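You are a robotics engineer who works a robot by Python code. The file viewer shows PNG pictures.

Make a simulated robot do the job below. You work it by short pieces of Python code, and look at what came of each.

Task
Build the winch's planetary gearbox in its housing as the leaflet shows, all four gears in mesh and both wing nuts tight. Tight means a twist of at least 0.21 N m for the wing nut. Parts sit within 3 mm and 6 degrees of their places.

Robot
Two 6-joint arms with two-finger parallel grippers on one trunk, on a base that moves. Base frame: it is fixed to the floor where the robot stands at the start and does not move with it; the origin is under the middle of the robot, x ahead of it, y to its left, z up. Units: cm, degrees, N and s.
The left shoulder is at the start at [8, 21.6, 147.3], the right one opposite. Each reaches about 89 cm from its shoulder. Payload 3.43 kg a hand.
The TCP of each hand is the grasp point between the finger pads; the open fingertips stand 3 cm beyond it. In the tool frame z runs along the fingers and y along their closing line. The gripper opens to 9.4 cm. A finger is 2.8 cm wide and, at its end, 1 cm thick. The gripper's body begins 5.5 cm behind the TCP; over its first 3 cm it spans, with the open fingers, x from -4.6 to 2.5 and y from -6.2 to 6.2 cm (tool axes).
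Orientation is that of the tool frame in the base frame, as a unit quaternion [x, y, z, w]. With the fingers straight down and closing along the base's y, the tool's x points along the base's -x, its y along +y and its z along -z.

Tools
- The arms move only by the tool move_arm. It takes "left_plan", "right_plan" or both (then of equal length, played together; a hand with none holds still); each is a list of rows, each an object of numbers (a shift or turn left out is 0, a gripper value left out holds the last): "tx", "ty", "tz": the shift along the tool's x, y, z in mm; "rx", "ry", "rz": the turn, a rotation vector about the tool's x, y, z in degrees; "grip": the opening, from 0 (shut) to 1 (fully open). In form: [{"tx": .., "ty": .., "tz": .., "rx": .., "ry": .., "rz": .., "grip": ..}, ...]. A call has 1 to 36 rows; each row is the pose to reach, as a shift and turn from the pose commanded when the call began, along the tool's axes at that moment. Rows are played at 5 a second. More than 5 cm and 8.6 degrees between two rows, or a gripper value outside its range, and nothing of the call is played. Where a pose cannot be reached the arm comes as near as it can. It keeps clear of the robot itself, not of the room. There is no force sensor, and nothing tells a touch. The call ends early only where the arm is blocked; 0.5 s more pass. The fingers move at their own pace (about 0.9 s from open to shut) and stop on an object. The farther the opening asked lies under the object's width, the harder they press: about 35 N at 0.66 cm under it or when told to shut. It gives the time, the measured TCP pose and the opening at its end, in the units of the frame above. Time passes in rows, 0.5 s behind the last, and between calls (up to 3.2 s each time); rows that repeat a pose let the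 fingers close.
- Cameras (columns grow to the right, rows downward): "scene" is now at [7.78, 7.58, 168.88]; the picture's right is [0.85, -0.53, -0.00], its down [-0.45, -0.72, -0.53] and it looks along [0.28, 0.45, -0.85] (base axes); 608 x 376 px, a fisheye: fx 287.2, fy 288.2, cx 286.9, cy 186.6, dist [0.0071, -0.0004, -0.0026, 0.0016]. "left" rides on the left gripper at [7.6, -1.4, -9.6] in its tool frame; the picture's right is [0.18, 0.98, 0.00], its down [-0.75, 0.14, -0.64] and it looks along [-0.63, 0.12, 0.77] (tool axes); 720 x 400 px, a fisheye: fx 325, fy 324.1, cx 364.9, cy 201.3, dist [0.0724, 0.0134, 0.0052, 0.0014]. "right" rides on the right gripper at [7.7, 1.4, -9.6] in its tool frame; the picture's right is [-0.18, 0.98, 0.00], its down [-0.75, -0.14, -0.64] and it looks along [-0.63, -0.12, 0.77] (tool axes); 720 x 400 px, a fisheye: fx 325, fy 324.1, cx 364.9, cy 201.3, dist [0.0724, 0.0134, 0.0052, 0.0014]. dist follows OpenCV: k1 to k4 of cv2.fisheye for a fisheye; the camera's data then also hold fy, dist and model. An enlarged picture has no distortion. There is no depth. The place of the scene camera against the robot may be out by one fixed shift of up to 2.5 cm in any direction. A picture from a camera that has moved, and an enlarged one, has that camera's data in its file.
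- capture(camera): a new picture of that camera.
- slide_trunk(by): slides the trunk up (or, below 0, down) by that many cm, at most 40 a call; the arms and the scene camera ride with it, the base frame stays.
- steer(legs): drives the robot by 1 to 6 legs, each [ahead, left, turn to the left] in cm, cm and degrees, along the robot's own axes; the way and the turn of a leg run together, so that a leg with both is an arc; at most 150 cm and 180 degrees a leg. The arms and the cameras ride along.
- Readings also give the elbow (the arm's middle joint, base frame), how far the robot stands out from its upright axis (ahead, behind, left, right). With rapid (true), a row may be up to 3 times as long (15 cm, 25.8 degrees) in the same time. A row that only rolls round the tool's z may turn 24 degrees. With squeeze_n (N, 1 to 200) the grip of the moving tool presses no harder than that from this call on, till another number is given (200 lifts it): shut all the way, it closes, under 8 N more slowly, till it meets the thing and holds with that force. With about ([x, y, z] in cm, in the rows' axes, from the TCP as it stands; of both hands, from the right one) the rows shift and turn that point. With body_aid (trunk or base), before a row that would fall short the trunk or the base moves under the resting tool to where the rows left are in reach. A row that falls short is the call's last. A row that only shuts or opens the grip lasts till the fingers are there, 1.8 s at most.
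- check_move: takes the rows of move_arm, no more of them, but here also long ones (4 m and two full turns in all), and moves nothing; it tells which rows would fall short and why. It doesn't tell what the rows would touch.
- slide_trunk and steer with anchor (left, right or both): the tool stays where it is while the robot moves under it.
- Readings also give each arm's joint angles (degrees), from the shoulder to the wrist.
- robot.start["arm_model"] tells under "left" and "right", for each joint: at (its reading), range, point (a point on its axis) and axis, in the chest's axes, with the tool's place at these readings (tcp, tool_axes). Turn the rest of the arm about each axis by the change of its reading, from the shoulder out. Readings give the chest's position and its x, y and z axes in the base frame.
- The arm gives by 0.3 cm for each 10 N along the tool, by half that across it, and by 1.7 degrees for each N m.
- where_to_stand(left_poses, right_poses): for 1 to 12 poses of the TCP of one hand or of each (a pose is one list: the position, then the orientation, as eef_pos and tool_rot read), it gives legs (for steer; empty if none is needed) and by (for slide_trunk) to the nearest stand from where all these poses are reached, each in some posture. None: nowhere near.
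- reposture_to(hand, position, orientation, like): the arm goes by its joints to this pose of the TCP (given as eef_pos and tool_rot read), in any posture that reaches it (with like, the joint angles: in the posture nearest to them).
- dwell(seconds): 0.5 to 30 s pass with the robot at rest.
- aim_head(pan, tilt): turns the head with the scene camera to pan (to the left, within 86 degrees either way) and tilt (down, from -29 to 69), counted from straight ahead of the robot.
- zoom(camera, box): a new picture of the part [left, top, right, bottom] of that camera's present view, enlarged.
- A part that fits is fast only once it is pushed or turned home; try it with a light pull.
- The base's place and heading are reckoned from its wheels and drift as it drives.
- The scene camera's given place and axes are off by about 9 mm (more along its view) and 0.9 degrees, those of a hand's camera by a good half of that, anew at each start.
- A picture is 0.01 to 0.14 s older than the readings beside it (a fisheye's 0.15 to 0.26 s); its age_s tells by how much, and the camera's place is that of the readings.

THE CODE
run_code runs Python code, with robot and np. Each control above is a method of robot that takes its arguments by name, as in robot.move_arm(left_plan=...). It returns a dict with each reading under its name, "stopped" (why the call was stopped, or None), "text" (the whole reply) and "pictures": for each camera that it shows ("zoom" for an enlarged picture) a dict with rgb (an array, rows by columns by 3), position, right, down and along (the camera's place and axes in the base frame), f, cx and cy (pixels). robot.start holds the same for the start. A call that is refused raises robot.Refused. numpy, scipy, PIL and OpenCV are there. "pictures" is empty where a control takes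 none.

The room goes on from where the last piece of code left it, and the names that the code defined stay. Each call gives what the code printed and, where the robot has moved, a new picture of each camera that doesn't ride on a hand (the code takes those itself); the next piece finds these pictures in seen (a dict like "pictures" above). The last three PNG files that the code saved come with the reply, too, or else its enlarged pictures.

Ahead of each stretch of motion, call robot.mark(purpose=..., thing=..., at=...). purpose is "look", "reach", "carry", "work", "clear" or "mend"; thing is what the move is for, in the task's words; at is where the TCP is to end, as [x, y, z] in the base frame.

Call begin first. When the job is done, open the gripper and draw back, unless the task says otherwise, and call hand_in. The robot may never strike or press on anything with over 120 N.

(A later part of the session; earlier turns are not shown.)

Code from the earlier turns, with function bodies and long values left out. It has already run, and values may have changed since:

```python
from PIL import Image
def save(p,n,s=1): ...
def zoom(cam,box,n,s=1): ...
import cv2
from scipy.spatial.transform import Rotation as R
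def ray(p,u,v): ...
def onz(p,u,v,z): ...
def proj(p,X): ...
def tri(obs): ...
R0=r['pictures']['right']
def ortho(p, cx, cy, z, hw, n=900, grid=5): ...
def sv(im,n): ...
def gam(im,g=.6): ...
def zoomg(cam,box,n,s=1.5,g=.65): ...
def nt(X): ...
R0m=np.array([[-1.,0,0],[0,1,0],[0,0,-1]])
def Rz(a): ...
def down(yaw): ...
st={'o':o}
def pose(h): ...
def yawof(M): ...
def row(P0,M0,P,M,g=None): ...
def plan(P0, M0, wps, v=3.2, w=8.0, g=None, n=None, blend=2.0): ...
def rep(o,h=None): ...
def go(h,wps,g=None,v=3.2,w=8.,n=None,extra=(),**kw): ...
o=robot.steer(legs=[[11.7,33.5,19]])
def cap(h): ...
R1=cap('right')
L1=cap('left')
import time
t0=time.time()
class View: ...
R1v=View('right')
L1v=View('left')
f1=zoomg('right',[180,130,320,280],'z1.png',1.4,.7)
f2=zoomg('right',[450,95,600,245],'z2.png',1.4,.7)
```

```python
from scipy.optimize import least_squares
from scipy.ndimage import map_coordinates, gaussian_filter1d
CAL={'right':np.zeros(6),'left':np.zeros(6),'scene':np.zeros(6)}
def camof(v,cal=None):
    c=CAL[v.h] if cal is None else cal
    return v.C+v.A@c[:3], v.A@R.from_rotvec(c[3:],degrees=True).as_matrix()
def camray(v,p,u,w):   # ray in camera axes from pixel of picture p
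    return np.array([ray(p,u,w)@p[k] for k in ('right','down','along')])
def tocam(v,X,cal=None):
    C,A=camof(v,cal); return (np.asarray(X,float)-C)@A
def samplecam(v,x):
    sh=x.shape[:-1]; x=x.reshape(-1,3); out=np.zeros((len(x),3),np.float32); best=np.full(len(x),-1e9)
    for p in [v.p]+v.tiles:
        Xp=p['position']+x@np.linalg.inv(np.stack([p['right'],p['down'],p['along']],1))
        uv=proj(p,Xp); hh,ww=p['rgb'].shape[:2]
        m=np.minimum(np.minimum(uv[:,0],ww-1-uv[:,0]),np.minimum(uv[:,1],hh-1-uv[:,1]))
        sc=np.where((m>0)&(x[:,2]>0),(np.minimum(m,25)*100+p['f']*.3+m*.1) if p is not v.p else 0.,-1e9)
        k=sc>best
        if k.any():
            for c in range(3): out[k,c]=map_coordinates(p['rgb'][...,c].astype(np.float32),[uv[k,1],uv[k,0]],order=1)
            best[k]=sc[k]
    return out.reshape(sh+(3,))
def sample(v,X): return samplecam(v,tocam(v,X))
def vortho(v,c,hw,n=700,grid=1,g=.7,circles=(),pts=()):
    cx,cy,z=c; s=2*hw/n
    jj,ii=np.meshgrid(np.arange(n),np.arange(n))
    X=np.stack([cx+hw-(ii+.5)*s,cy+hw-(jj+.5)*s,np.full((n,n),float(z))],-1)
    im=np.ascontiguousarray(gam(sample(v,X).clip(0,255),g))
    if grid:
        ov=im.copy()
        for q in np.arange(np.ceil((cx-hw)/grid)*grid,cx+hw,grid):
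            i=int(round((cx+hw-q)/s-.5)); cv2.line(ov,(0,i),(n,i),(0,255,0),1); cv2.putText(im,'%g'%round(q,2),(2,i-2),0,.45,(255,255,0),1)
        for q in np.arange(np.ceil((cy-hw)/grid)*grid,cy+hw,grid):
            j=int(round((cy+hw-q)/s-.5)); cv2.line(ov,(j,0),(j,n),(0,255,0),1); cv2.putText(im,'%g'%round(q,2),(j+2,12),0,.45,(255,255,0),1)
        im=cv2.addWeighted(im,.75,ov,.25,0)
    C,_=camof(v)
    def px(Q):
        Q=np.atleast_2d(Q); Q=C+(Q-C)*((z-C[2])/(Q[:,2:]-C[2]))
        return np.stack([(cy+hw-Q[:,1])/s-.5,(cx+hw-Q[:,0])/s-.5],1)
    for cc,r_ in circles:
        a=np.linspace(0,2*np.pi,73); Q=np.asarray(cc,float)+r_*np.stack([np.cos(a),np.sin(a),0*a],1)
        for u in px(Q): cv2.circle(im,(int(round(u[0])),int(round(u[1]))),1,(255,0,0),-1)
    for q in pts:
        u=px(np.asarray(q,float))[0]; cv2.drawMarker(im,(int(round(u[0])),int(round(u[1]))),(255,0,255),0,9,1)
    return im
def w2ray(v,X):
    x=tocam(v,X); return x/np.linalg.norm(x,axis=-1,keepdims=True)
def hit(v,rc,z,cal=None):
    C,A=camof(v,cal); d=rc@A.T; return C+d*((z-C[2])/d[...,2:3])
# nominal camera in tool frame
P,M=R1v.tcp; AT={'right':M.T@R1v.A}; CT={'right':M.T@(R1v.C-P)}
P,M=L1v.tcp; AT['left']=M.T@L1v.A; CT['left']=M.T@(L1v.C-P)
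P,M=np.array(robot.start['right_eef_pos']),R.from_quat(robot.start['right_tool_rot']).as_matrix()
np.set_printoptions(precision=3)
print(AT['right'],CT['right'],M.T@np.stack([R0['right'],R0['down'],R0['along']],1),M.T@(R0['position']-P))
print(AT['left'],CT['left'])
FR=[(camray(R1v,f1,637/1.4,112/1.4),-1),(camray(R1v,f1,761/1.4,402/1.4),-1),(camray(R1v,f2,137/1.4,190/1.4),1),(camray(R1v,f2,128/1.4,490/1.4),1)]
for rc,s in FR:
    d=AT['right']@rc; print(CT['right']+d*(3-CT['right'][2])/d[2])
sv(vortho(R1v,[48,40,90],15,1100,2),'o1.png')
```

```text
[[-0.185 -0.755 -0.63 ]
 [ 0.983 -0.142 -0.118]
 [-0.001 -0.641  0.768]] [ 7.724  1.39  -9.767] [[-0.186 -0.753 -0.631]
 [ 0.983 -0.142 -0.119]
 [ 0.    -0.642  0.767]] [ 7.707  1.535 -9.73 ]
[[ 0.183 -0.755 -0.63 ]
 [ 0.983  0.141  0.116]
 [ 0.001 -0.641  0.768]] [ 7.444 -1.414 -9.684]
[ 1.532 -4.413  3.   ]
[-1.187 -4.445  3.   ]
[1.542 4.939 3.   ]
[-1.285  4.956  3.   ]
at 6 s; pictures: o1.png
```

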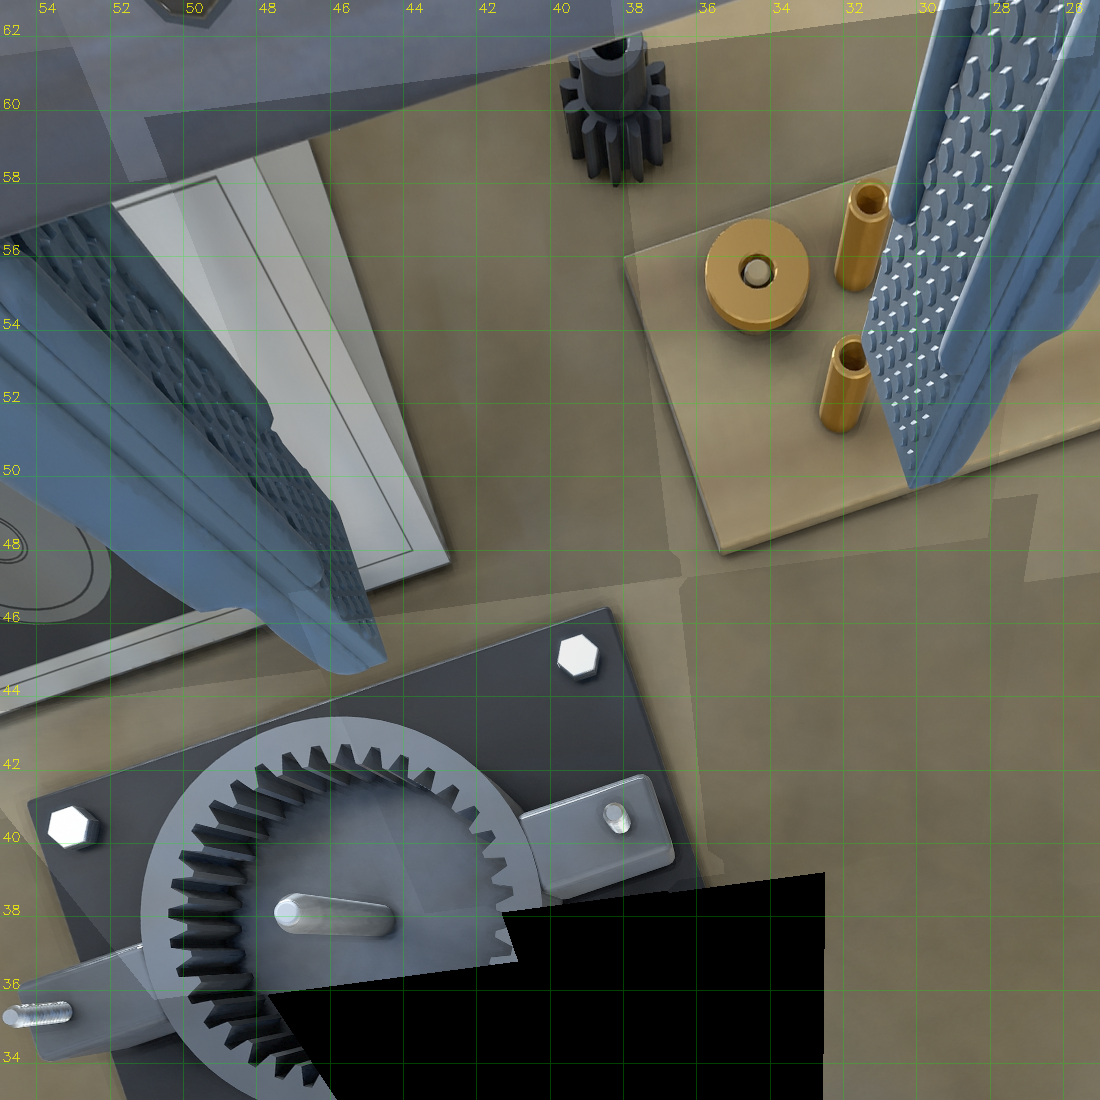

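```python
robot.mark(purpose='reach',thing='washer',at=[56.3,34.2,97.5])
go('right',[([56.3,34.2,97.5],down(77))],g=4.6/9.4)
```

```text
right [56.37 33.96 97.5 ] yaw 77.09 z-axis [-0.12  0.34] grip 4.62 j [-7.6, 8.2, 0.0, 99.4, 0.3, -107.5, -51.2]
t 8.7 stopped None chest z 147.16
at 9 s; pictures: scene
```

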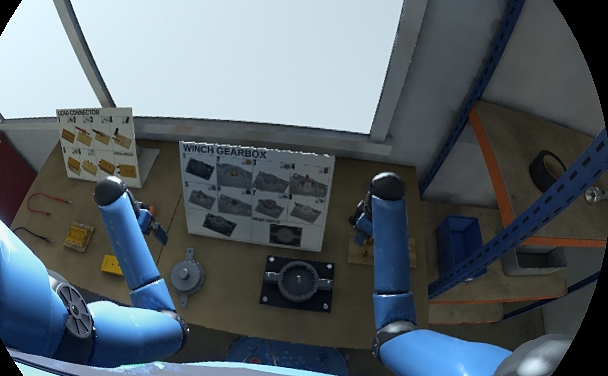

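```python
V2=View('right'); save(V2.p,'r.png',2)
P,M=V2.tcp; print(P,M.T@(V2.C-P),M.T@V2.A)
sv(vortho(V2,[54,36,89],15,1100,2),'o1.png')
```

```text
[56.37 33.96 97.5 ] [ 7.689  1.531 -9.666] [[-0.186 -0.754 -0.629]
 [ 0.982 -0.142 -0.12 ]
 [ 0.001 -0.641  0.768]]
at 9 s; pictures: r.png, o1.png
```

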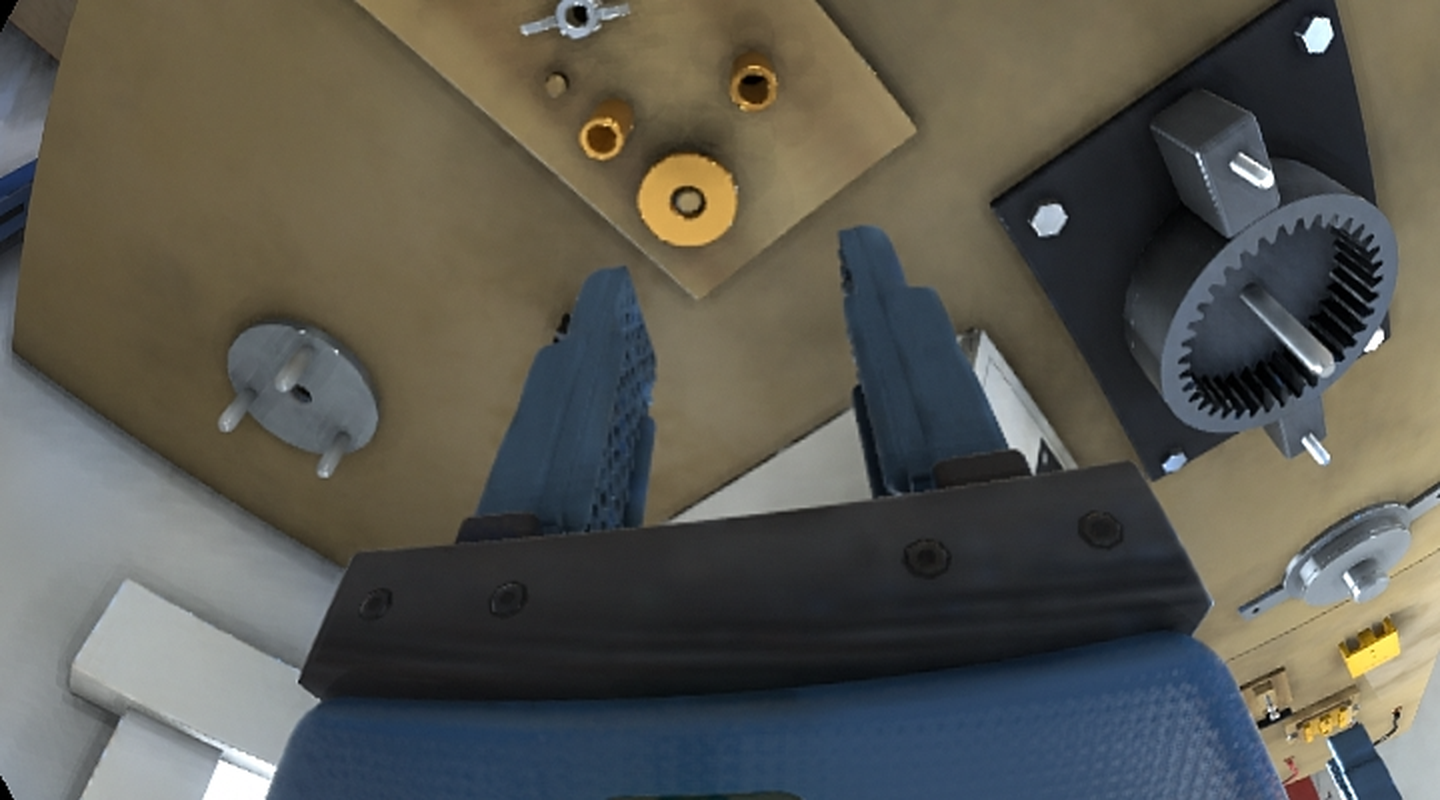

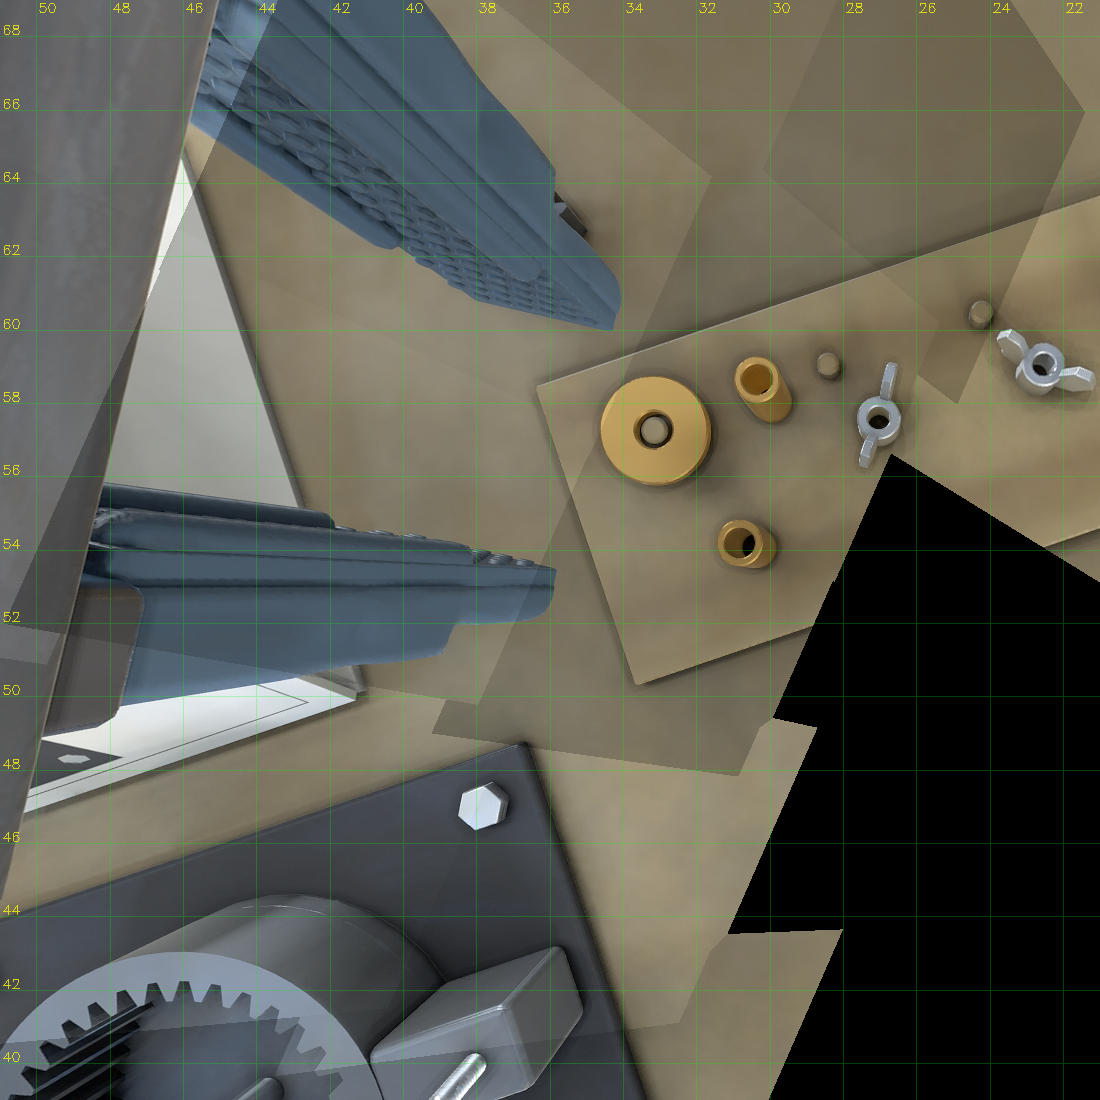

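```python
OBS={}  # name -> list of (view, camray)
def addpx(n,v,u,w,s=2): OBS.setdefault(n,{})[v]=camray(v,v.p,(u+.5)/s-.5,(w+.5)/s-.5)
def triang(n,cal=None):
    A_=np.zeros((3,3));b=np.zeros(3);L=[]
    for v,rc in OBS[n].items():
        C,A=camof(v,cal); d=A@rc; Mx=np.eye(3)-np.outer(d,d); A_+=Mx; b+=Mx@C; L.append((C,d))
    X=np.linalg.solve(A_,b); return X,np.array([np.linalg.norm(np.cross(X-C,d)) for C,d in L])
for n,a,b in [('washer',(634,415),(688,201)),('b1',(573,364),(753,88)),('b2',(566,439),(602,138)),('boltA',(798,196),(1049,219)),('boltB',(1198,150),(1175,462)),('studR',(790,62),(1268,182)),('studL',(1289,24),(1326,459)),('shaft',(1082,40),(1327,370)),('bc1',(673,258),(916,131)),('bc2',(719,431),(697,299)),('pc',(766,228),(990,206))]:
    addpx(n,R1v,*a); addpx(n,V2,*b); print(n,*triang(n))
F={n:triang(n)[0] for n in OBS}
def montage(items,hw=1.0,n=300,cols=4,name='m.png',g=.8):
    ims=[]
    for nm,v,c in items:
        im=vortho(v,c,hw,n,0,g)
        for k in range(50,n,50):
            for l_ in range(50,n,50): cv2.circle(im,(k,l_),1,(0,255,0),-1)
        cv2.drawMarker(im,(n//2,n//2),(255,0,255),0,9,1); cv2.putText(im,nm,(3,14),0,.5,(255,255,0),1); ims.append(im)
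    while len(ims)%cols: ims.append(np.zeros_like(ims[0]))
    sv(np.vstack([np.hstack(ims[i:i+cols]) for i in range(0,len(ims),cols)]),name)
    st[name]=(items,hw,n,cols)
def mpick(name,pts):
    items,hw,n,cols=st[name]; s=2*hw/n
    for (u,w) in pts:
        k=int(w//n)*cols+int(u//n); nm,v,c=items[k]; j=u%n; i=w%n
        X=np.array([c[0]+hw-(i+.5)*s,c[1]+hw-(j+.5)*s,c[2]]); OBS.setdefault(nm,{})[v]=w2ray(v,X)
ns=list(OBS)
montage([(n,v,F[n]) for n in ns[:6] for v in (R1v,V2)],name='m1.png')
montage([(n,v,F[n]) for n in ns[6:] for v in (R1v,V2)],name='m2.png')
```

```text
washer [57.754 33.883 87.294] [0.198 0.198]
b1 [54.364 31.157 88.195] [0.231 0.231]
b2 [59.035 30.691 88.072] [0.221 0.221]
boltA [46.246 39.561 86.6  ] [0.245 0.245]
boltB [40.812 55.439 86.93 ] [0.213 0.213]
studR [40.461 37.889 91.106] [0.204 0.204]
studL [35.28  53.144 91.326] [0.224 0.224]
shaft [37.915 45.571 92.446] [0.199 0.199]
bc1 [49.989 35.007 85.891] [0.224 0.224]
bc2 [59.508 38.143 85.878] [0.213 0.213]
pc [48.116 38.662 85.873] [0.223 0.223]
at 9 s; pictures: m1.png, m2.png
```

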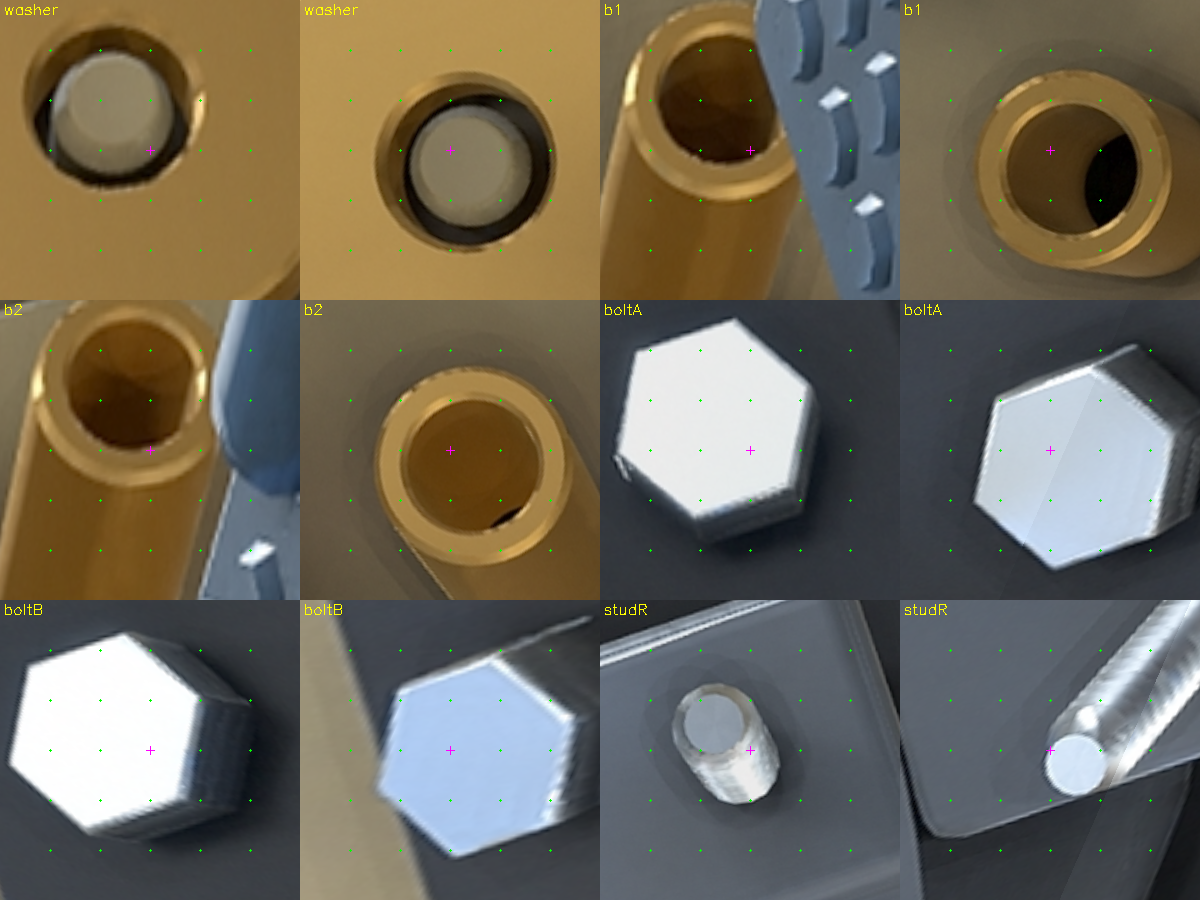

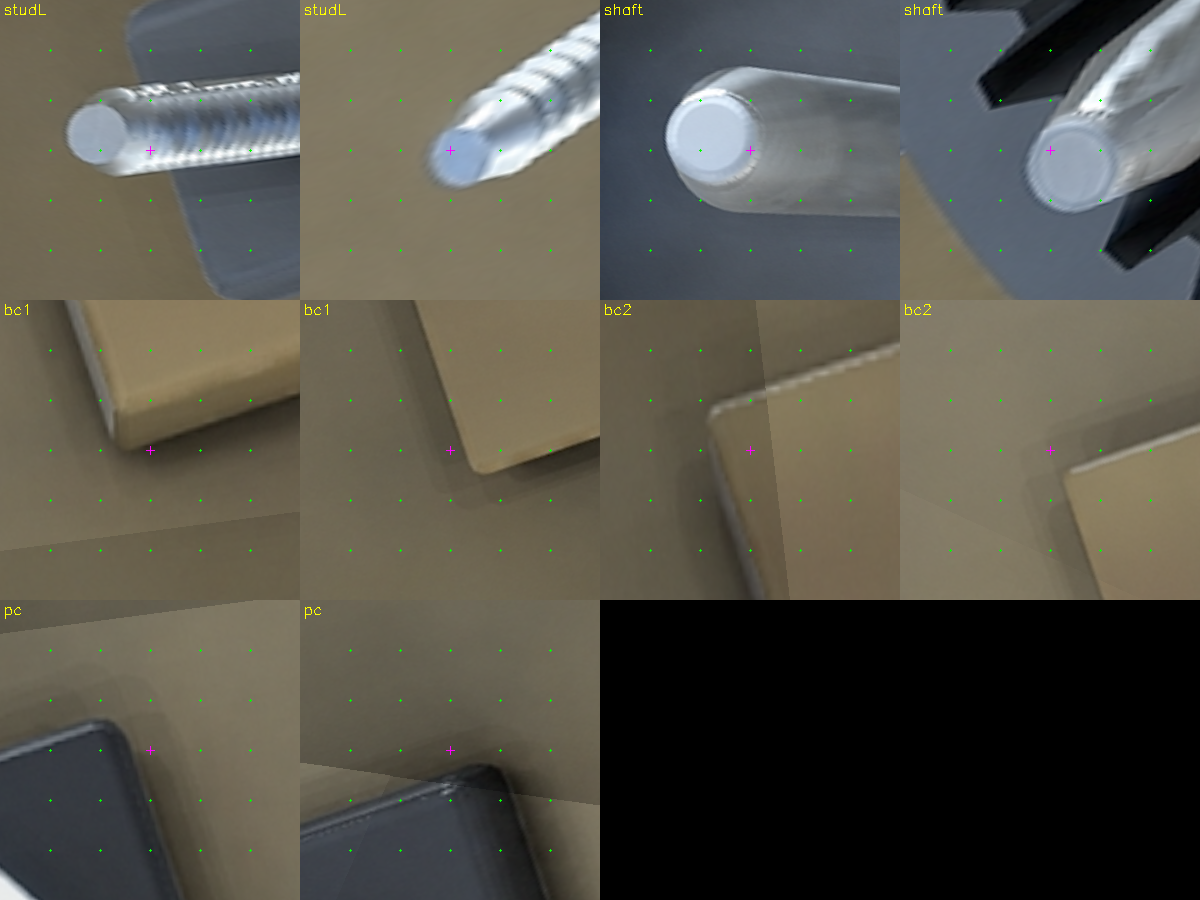

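```python
mpick('m1.png',[(115,100),(466,161),(722,96),(1072,169),(133,382),(472,465),(713,418),(1073,469),(105,731),(475,758),(713,724),(1075,764)])
mpick('m2.png',[(97,134),(459,157),(710,138),(1072,163),(712,410),(1068,472)][:4])
for n in ('bc1','bc2','pc'): OBS.pop(n)
g1=zoomg('right',[270,115,350,225],'z1.png',1.4,.7)
g2=zoomg('right',[390,100,470,210],'z2.png',1.4,.7)
print(g1['rgb'].shape)
```

```text
(720, 720, 3)
at 9 s; pictures: z1.png, z2.png
```

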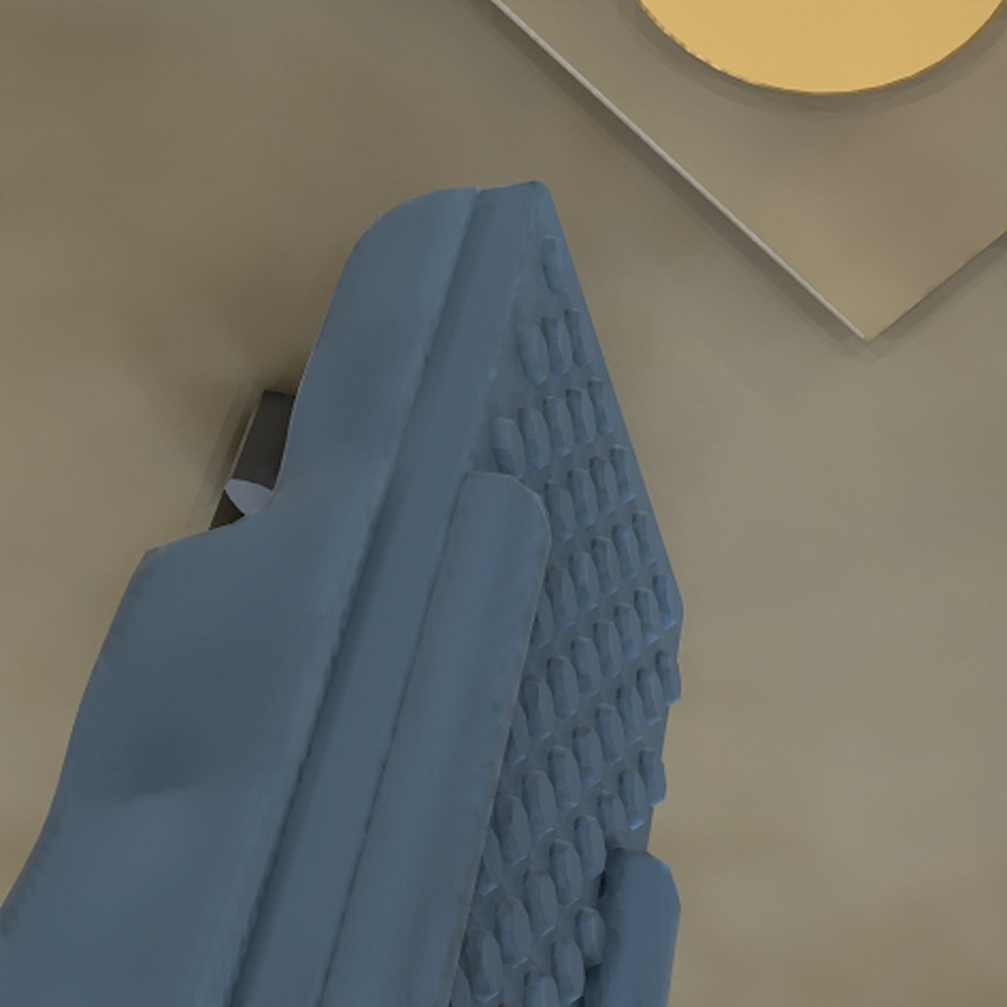

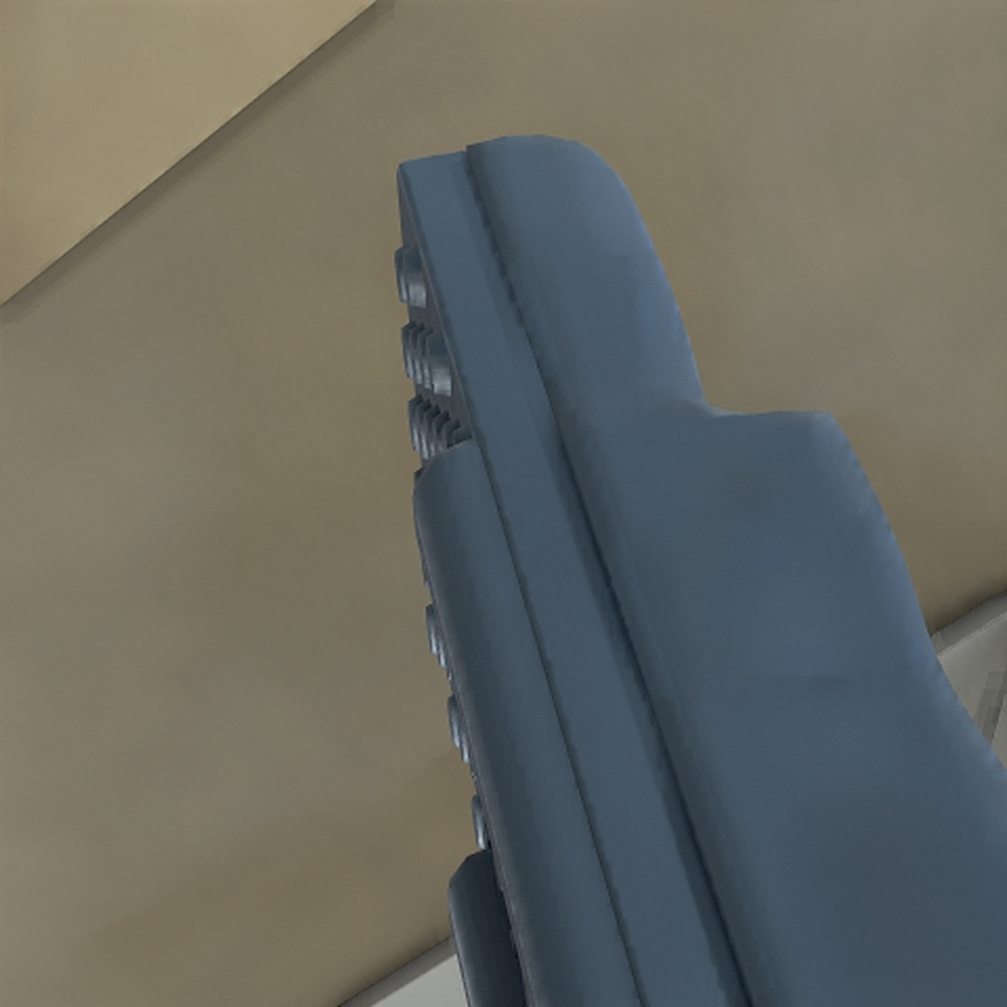

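```python
def cr(v,p,u,w,s): return camray(v,p,(u+.5)/s-.5,(w+.5)/s-.5)
FING={'right':[(cr(R1v,f1,638,111,1.4),1,-1,9.42),(cr(R1v,f1,762,402,1.4),-1,-1,9.42),(cr(R1v,f2,137,190,1.4),1,1,9.42),(cr(R1v,f2,128,490,1.4),-1,1,9.42),
 (cr(V2,g1,544,181,1.4),1,-1,4.62),(cr(V2,g1,686,605,1.4),-1,-1,4.62),(cr(V2,g2,399,163,1.4),1,1,4.62)],'left':[]}
AT0=np.array([[-.1846,-.7541,-.6303],[.9828,-.1418,-.1182],[0,-.6412,.7673]]); u_,_,vt=np.linalg.svd(AT0); AT['right']=u_@vt
CT['right']=np.array([7.7,1.44,-9.68])
def bundle(h='right',st_=.04,sr=.05,fing=True,names=None,verbose=True,so=.012):
    names=names or [n for n in OBS if sum(v.h==h for v in OBS[n])>=2]
    views=sorted({v for n in names for v in OBS[n] if v.h==h},key=lambda v:v.t)
    for v in views:
        if not hasattr(v,'A0'): v.A0=v.A.copy(); v.C0=v.C.copy()
    x0=np.concatenate([CAL[h],[1.38,0.],np.zeros(6*len(views))]+[triang(n)[0] for n in names])
    def unpack(x): return x[:6],x[6:8],x[8:8+6*len(views)].reshape(-1,6),x[8+6*len(views):].reshape(-1,3)
    def res(x):
        c,fp,dv,X=unpack(x); Rc=R.from_rotvec(c[3:],degrees=True).as_matrix(); r=[c[:3]/.35,c[3:]/.35,[(fp[0]-1.38)/.05,fp[1]/.1]]
        cam={}
        for v,d in zip(views,dv):
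            A=R.from_rotvec(d[3:],degrees=True).as_matrix()@v.A0; cam[v]=(v.C0+d[:3]+A@c[:3],A@Rc); r+=[d[:3]/st_,d[3:]/sr]
        for n,Xn in zip(names,X):
            for v,rc in OBS[n].items():
                if v in cam: C,A=cam[v]; r.append(np.cross((Xn-C)@A,rc)/so)
        if fing:
            Ct=CT[h]+AT[h]@c[:3]; At=AT[h]@Rc
            for rc,sx,sy,g in FING[h]: r.append(np.cross((np.array([sx*fp[0],sy*(g/2+fp[1]),3.])-Ct)@At,rc)/.04)
        return np.concatenate(r)
    s=least_squares(res,x0); c,fp,dv,X=unpack(s.x); cov=np.linalg.inv(s.jac.T@s.jac); sd=np.sqrt(np.diag(cov))
    CAL[h]=c.copy()
    for v,d in zip(views,dv):
        v.A=R.from_rotvec(d[3:],degrees=True).as_matrix()@v.A0; v.C=v.C0+d[:3]
    print('cost',round(s.cost,1),'cal',c,'sd',sd[:6],'fp',fp,'tool shift',AT[h]@c[:3])
    if verbose:
        for v,d in zip(views,dv): print(' view',v.t,d)
    for n,Xn,q in zip(names,X,sd[8+6*len(views):].reshape(-1,3)):
        F[n]=Xn
        if verbose: print(' ',n,Xn,'sd',q,'res',triang(n)[1])
    if fing and verbose:
        for rc,sx,sy,g in FING[h]: print('  finger',g,toolhit(h,rc,3))
def toolhit(h,rc,z):
    c=CAL[h]; Ct=CT[h]+AT[h]@c[:3]; At=AT[h]@R.from_rotvec(c[3:],degrees=True).as_matrix(); d=rc@At.T
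    return Ct+d*((z-Ct[2])/d[...,2:3])
bundle(fing=False); bundle()
```

```text
cost 2.3 cal [-0.241  0.262  0.221 -0.036 -0.391 -0.179] sd [0.161 0.301 0.316 0.163 0.242 0.276] fp [ 1.38 -0.  ] tool shift [-0.292 -0.3    0.002]
 view 6.5 [ 0.    -0.006  0.015 -0.002 -0.001 -0.013]
 view 8.7 [-0.     0.006 -0.015 -0.002 -0.006  0.011]
  washer [58.057 33.746 87.834] sd [0.122 0.185 0.519] res [0.004 0.004]
  b1 [54.697 31.051 88.797] sd [0.107 0.225 0.5  ] res [0.007 0.007]
  b2 [59.194 30.557 88.846] sd [0.15  0.235 0.515] res [0.002 0.002]
  boltA [46.766 39.369 86.873] sd [0.14  0.114 0.504] res [0.003 0.003]
  boltB [41.377 55.303 86.877] sd [0.218 0.198 0.516] res [0. 0.]
  studR [41.024 37.78  91.191] sd [0.217 0.147 0.447] res [0.001 0.001]
  studL [35.823 53.184 91.191] sd [0.291 0.183 0.462] res [0.002 0.002]
  shaft [38.415 45.517 92.372] sd [0.247 0.109 0.44 ] res [0.002 0.002]
cost 9.5 cal [-0.139  0.223  0.016  0.044 -0.495 -0.148] sd [0.05  0.051 0.143 0.153 0.176 0.151] fp [1.369 0.01 ] tool shift [-0.153 -0.17  -0.13 ]
 view 6.5 [-0.022 -0.047  0.014 -0.016  0.004 -0.014]
 view 8.7 [ 0.022  0.047 -0.014  0.008 -0.008 -0.012]
  washer [57.986 33.707 87.768] sd [0.06  0.061 0.126] res [0.007 0.007]
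  b1 [54.589 30.995 88.751] sd [0.054 0.061 0.114] res [0.009 0.009]
  b2 [59.132 30.49  88.784] sd [0.071 0.068 0.134] res [0.002 0.002]
  boltA [46.608 39.385 86.821] sd [0.066 0.049 0.105] res [0.003 0.003]
  boltB [41.21  55.448 86.803] sd [0.099 0.12  0.139] res [0.003 0.003]
  studR [40.826 37.796 91.185] sd [0.08  0.05  0.102] res [0.003 0.003]
  studL [35.616 53.323 91.159] sd [0.111 0.117 0.132] res [0. 0.]
  shaft [38.215 45.593 92.365] sd [0.09  0.072 0.114] res [0. 0.]
  finger 9.42 [ 1.361 -4.692  3.   ]
  finger 9.42 [-1.382 -4.734  3.   ]
  finger 9.42 [1.372 4.688 3.   ]
  finger 9.42 [-1.453  4.694  3.   ]
  finger 4.62 [ 1.367 -2.345  3.   ]
  finger 4.62 [-1.277 -2.323  3.   ]
  finger 4.62 [1.369 2.361 3.   ]
at 9 s; pictures: none, as the robot has not moved
```

```python
def edgepts(v,c,r,win=.12,arc=(0,360),na=120,pol=0,step=.004):
    a=np.radians(np.linspace(arc[0],arc[1],na,endpoint=False)); rr=np.arange(r-win,r+win,step)
    U=np.stack([np.cos(a),np.sin(a),0*a],1)
    X=np.asarray(c,float)+rr[None,:,None]*U[:,None,:]
    I=sample(v,X); G=gaussian_filter1d(I,2.0,axis=1,order=1)
    S=np.linalg.norm(G,axis=2) if pol==0 else pol*G.sum(2)/1.7
    k=S[:,3:-3].argmax(1)+3; s=S[np.arange(na),k]
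    return np.asarray(c,float)+rr[k,None]*U,s
def fitcirc(v,c,r,win=.12,arc=(0,360),pol=0,fixr=False,it=3,na=120,quiet=False):
    c=np.array(c,float); r0=r
    for i in range(it):
        Q,s=edgepts(v,c,r,win,arc,na,pol); w=np.clip(s/np.median(s),0,1)
        f=lambda x:w*(np.hypot(Q[:,0]-x[0],Q[:,1]-x[1])-(r0 if fixr else x[2]))
        x=least_squares(f,[c[0],c[1],r],loss='cauchy',f_scale=.01).x; c[:2]=x[:2]; r=r0 if fixr else x[2]; win=max(win*.6,.04)
    e=np.hypot(Q[:,0]-c[0],Q[:,1]-c[1])-r
    if not quiet: print('circle',c,'r %.3f'%r,'inl %.2f'%np.mean(abs(e)<.015),'mad %.4f'%np.median(abs(e)))
    st['edge']=Q[abs(e)<.025]
    return c,r
def vplane(v,c,hw=2,hz=None,n=600,g=.7,grid=.5,azim=None):
    # view on the vertical plane through c facing the camera
    C,_=camof(v); d=np.asarray(c,float)-C; d[2]=0; d/=np.linalg.norm(d)
    if azim is not None: d=np.array([np.cos(np.radians(azim)),np.sin(np.radians(azim)),0])
    e=np.array([d[1],-d[0],0]); s=2*hw/n; hz=hz or hw; m=int(2*hz/s)
    jj,ii=np.meshgrid(np.arange(n),np.arange(m))
    X=np.asarray(c,float)+((jj+.5)*s-hw)[...,None]*e+(hz-(ii+.5)*s)[...,None]*np.array([0,0,1.])
    im=np.ascontiguousarray(gam(sample(v,X).clip(0,255),g)); ov=im.copy()
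    for q in np.arange(np.ceil((c[2]-hz)/grid)*grid,c[2]+hz,grid):
        i=int(round((c[2]+hz-q)/s-.5)); cv2.line(ov,(0,i),(n,i),(0,255,0),1); cv2.putText(im,'%g'%round(q,2),(2,i-2),0,.45,(255,255,0),1)
    for q in np.arange(-np.floor(hw/grid)*grid,hw,grid):
        j=int(round((hw+q)/s-.5)); cv2.line(ov,(j,0),(j,m),(0,255,0),1)
    return cv2.addWeighted(im,.75,ov,.25,0)
for v in (R1v,V2):
    fitcirc(v,F['washer'],1.58,.2); fitcirc(v,F['washer'],.58,.08)
for z in (89.4,89.6,89.8,90.0):
    print(z); fitcirc(R1v,[38.2,45.6,z],5.5,.3,arc=(-70,100)); fitcirc(V2,[38.2,45.6,z],5.5,.3)
sv(np.hstack([vplane(R1v,F['washer']-[0,0,.7],2.2,3),vplane(R1v,F['b1']-[0,0,1.3],2.2,3)]),'o1.png')
sv(np.hstack([vplane(V2,F['shaft']-[0,0,3],2.,4,450),vplane(R1v,F['shaft']-[0,0,3],2,4,450),vplane(V2,F['studR']-[0,0,2],2.,4,450)]),'o2.png')
```

```text
circle [57.942 33.721 87.768] r 1.592 inl 0.79 mad 0.0047
circle [57.932 33.72  87.768] r 0.536 inl 0.94 mad 0.0036
circle [57.955 33.7   87.768] r 1.569 inl 0.50 mad 0.0161
circle [57.986 33.719 87.768] r 0.595 inl 0.86 mad 0.0019
89.4
circle [38.241 45.641 89.4  ] r 5.636 inl 0.98 mad 0.0038
circle [38.053 45.757 89.4  ] r 5.650 inl 0.76 mad 0.0076
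89.6
circle [38.233 45.548 89.6  ] r 5.582 inl 0.98 mad 0.0037
circle [38.225 45.545 89.6  ] r 5.586 inl 0.76 mad 0.0075
89.8
circle [38.225 45.454 89.8  ] r 5.529 inl 0.98 mad 0.0037
circle [38.397 45.334 89.8  ] r 5.523 inl 0.76 mad 0.0076
90.0
circle [38.217 45.36  90.   ] r 5.476 inl 0.98 mad 0.0038
circle [38.216 45.664 90.   ] r 5.289 inl 0.20 mad 0.0499
at 9 s; pictures: o1.png, o2.png
```

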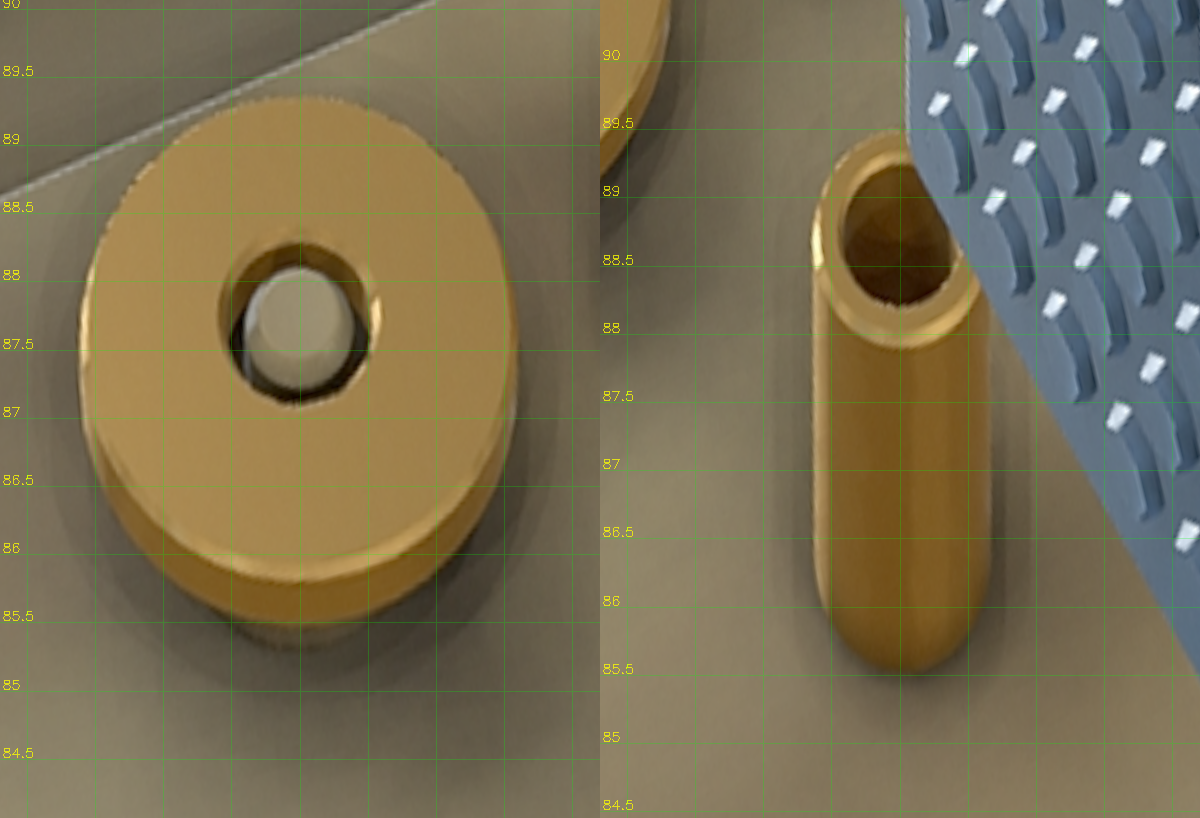

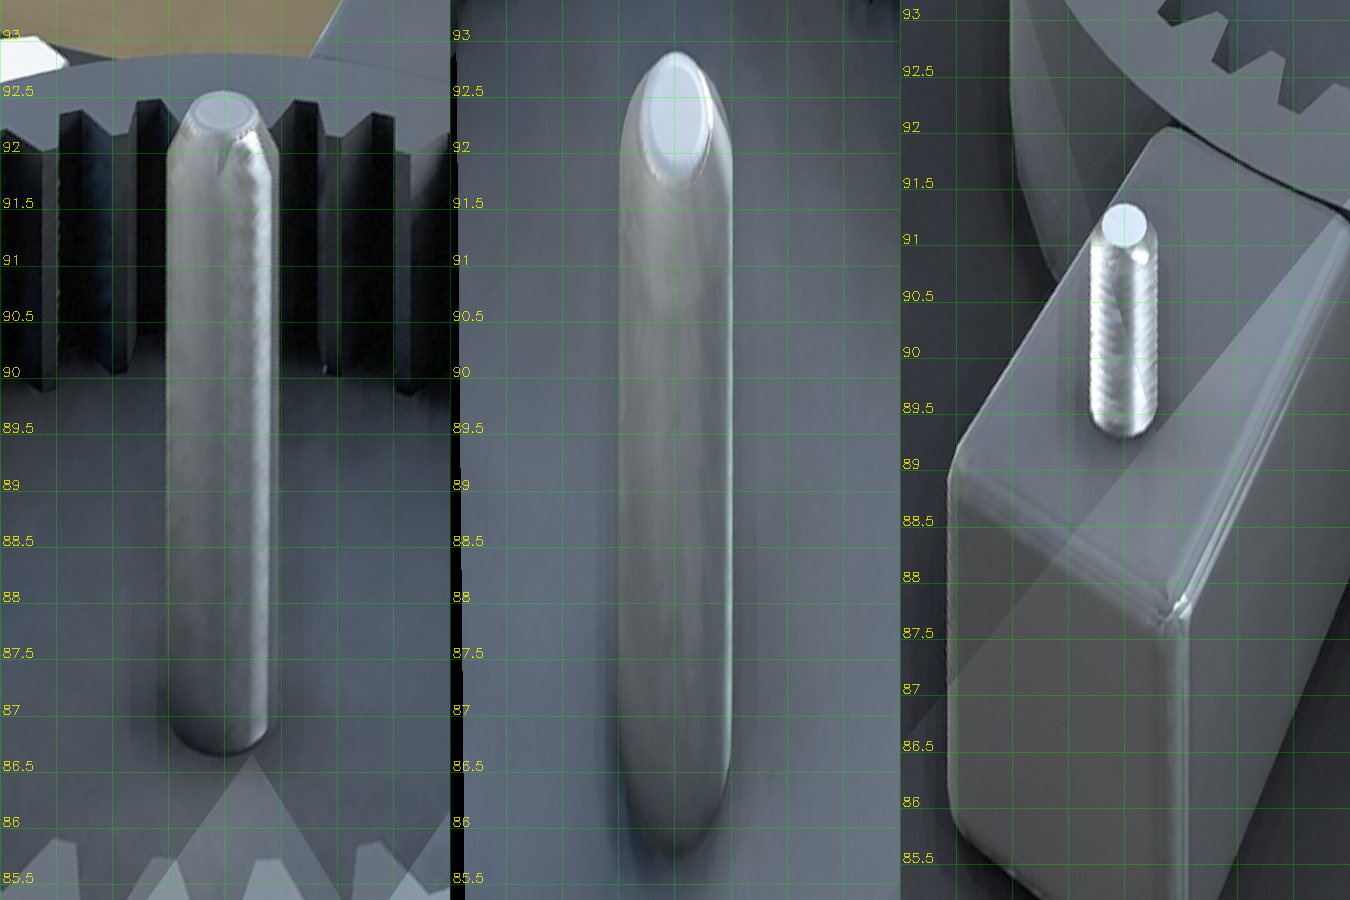

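```python
def vpose(v):
    M=v.A@AT[v.h].T; return v.C-M@CT[v.h],M
def mv(h,v,wps,g=None,vv=3.2,w=8.,n=None,extra=(),**kw):
    P0,M0=vpose(v) if isinstance(v,View) else v
    rows=plan(P0,M0,wps,vv,w,g,n)+list(extra)
    o=robot.move_arm(**{h+'_plan':rows},**kw); rep(o,h); return o
def show(v,name='r.png',s=2): Image.fromarray(gam(v.p['rgb'],.85)).resize((720*s,400*s),Image.LANCZOS).save(name)
def look(h,boxes=None):
    v=View(h,full=False,boxes=boxes if boxes is not None else [[300,80,440,220]]); P,M=vpose(v)
    print('cam-pose',P,'yaw %.2f'%yawof(M),np.round(np.degrees(M[:2,2]),2),'reading',v.tcp[0],'grip',v.grip); return v
print(vpose(V2))
W=np.array([57.98,33.715,90.17])
robot.mark(purpose='reach',thing='washer',at=list(W))
mv('right',V2,[(W+[0,0,3.2],down(77)),(W,down(77))],g=4.2/9.4,vv=1.6)
```

```text
(array([56.33 , 34.023, 97.469]), array([[-0.225, -0.974, -0.001],
       [-0.974,  0.225,  0.005],
       [-0.005,  0.002, -1.   ]]))
right [57.82 33.5  90.31] yaw 77.09 z-axis [-0.11 -0.23] grip 4.23 j [-6.4, 9.2, 0.0, 85.0, -0.2, -94.4, -52.5]
t 10.3 stopped None chest z 147.16
at 10 s; pictures: scene
```

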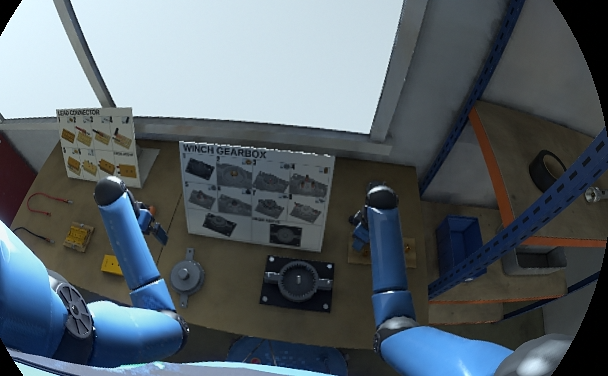

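```python
V3=View('right'); P,M=vpose(V3); print(P,yawof(M),np.degrees(M[:2,2]),V3.tcp[0]); show(V3)
c,r_=fitcirc(V3,F['washer'],.595,.08); print(M.T@(c-P))
sv(vortho(V3,F['washer'],3.5,800,1,circles=[(F['washer'],1.6),(F['washer'],.595)]),'o1.png')
```

```text
[57.866 33.623 90.257] 77.01011991782741 [ 0.071 -0.212] [57.82 33.5  90.31]
circle [58.031 33.737 87.768] r 0.540 inl 0.79 mad 0.0055
[-0.156 -0.13   2.489]
at 10 s; pictures: r.png, o1.png
```

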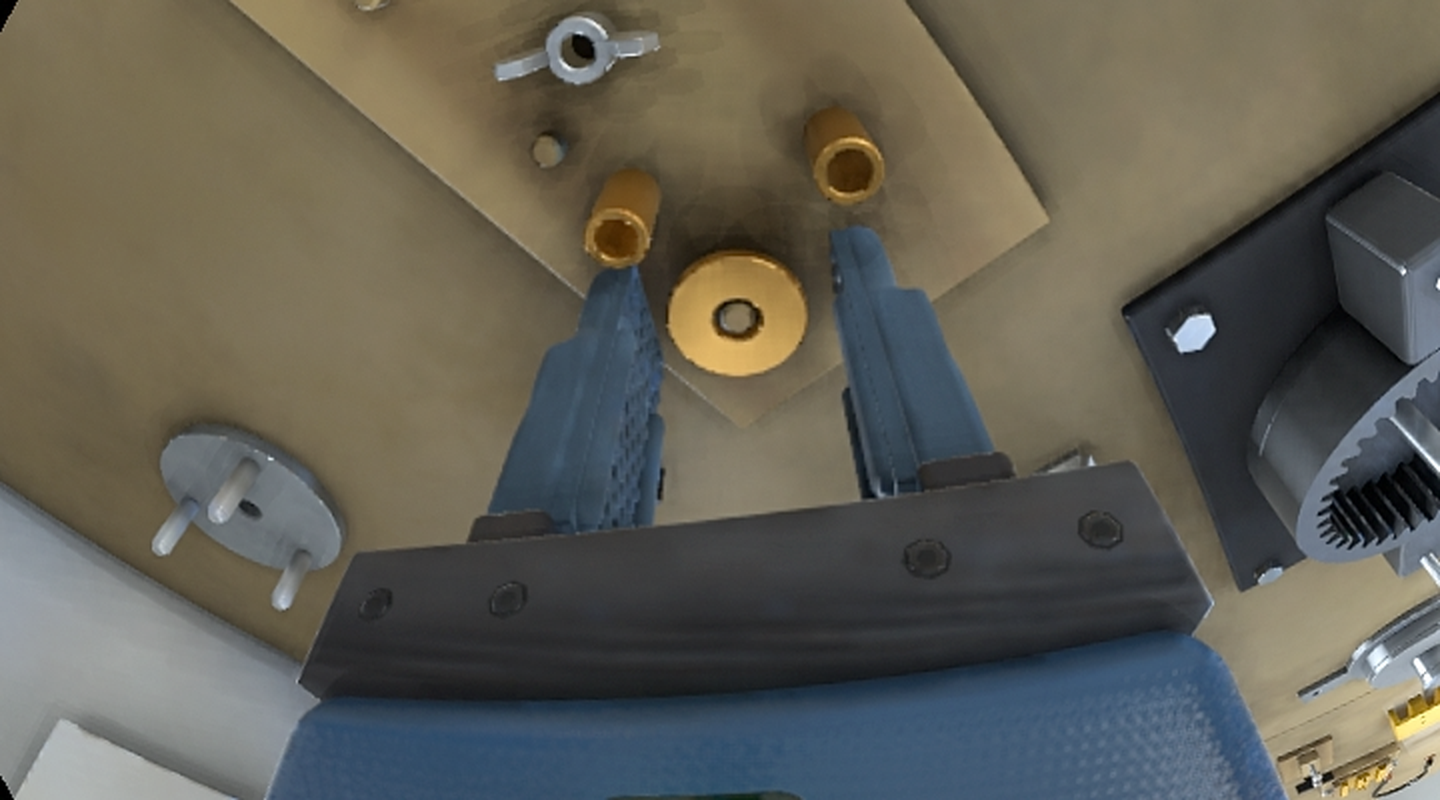

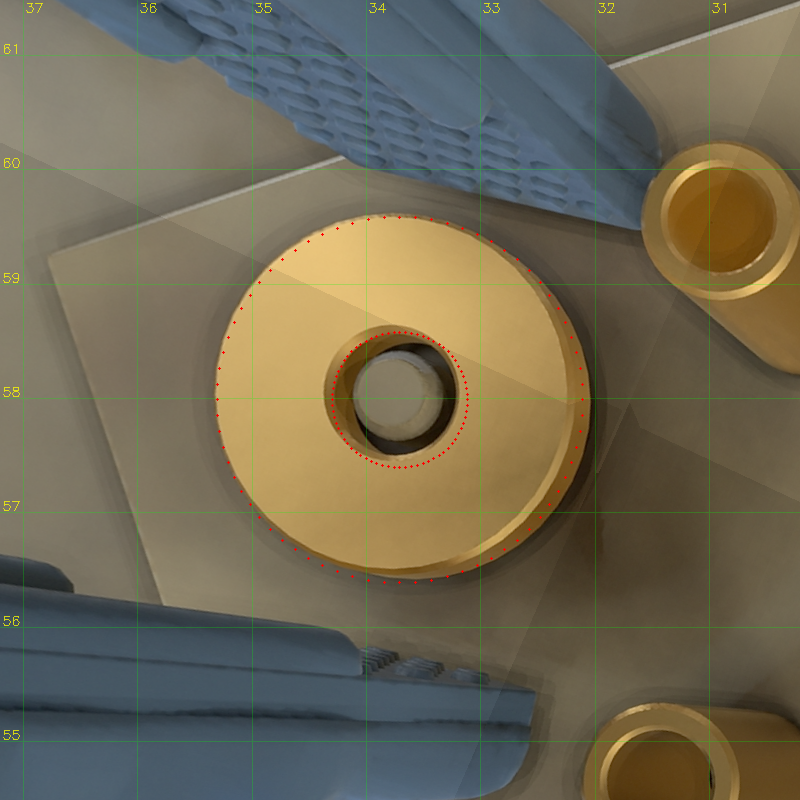

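```python
montage([(n,V3,F[n]) for n in ['washer','b1','b2','boltA','boltB']]+[('studR',V3,F['studR'])],name='m1.png',cols=3)
for n,a,b in [('n1',(580,14),(578,47)),('cp1',(284,383),(218,514)),('cp2',(225,426),(160,549)),('cp3',(324,472),(282,603)),('peg',(556,86),(546,152))]:
    addpx(n,V2,*a); addpx(n,V3,*b); F[n]=triang(n)[0]; print(n,*triang(n))
montage([(n,v,F[n]) for n in ['n1','cp1','cp2','cp3','peg'] for v in (V2,V3)],name='m2.png')
```

```text
n1 [57.754 27.051 89.69 ] [0.034 0.034]
cp1 [75.822 32.608 89.09 ] [0.007 0.007]
cp2 [81.148 32.979 89.044] [0.019 0.019]
cp3 [78.474 37.316 88.913] [0.039 0.039]
peg [59.829 28.579 87.926] [0.009 0.009]
at 10 s; pictures: m1.png, m2.png
```

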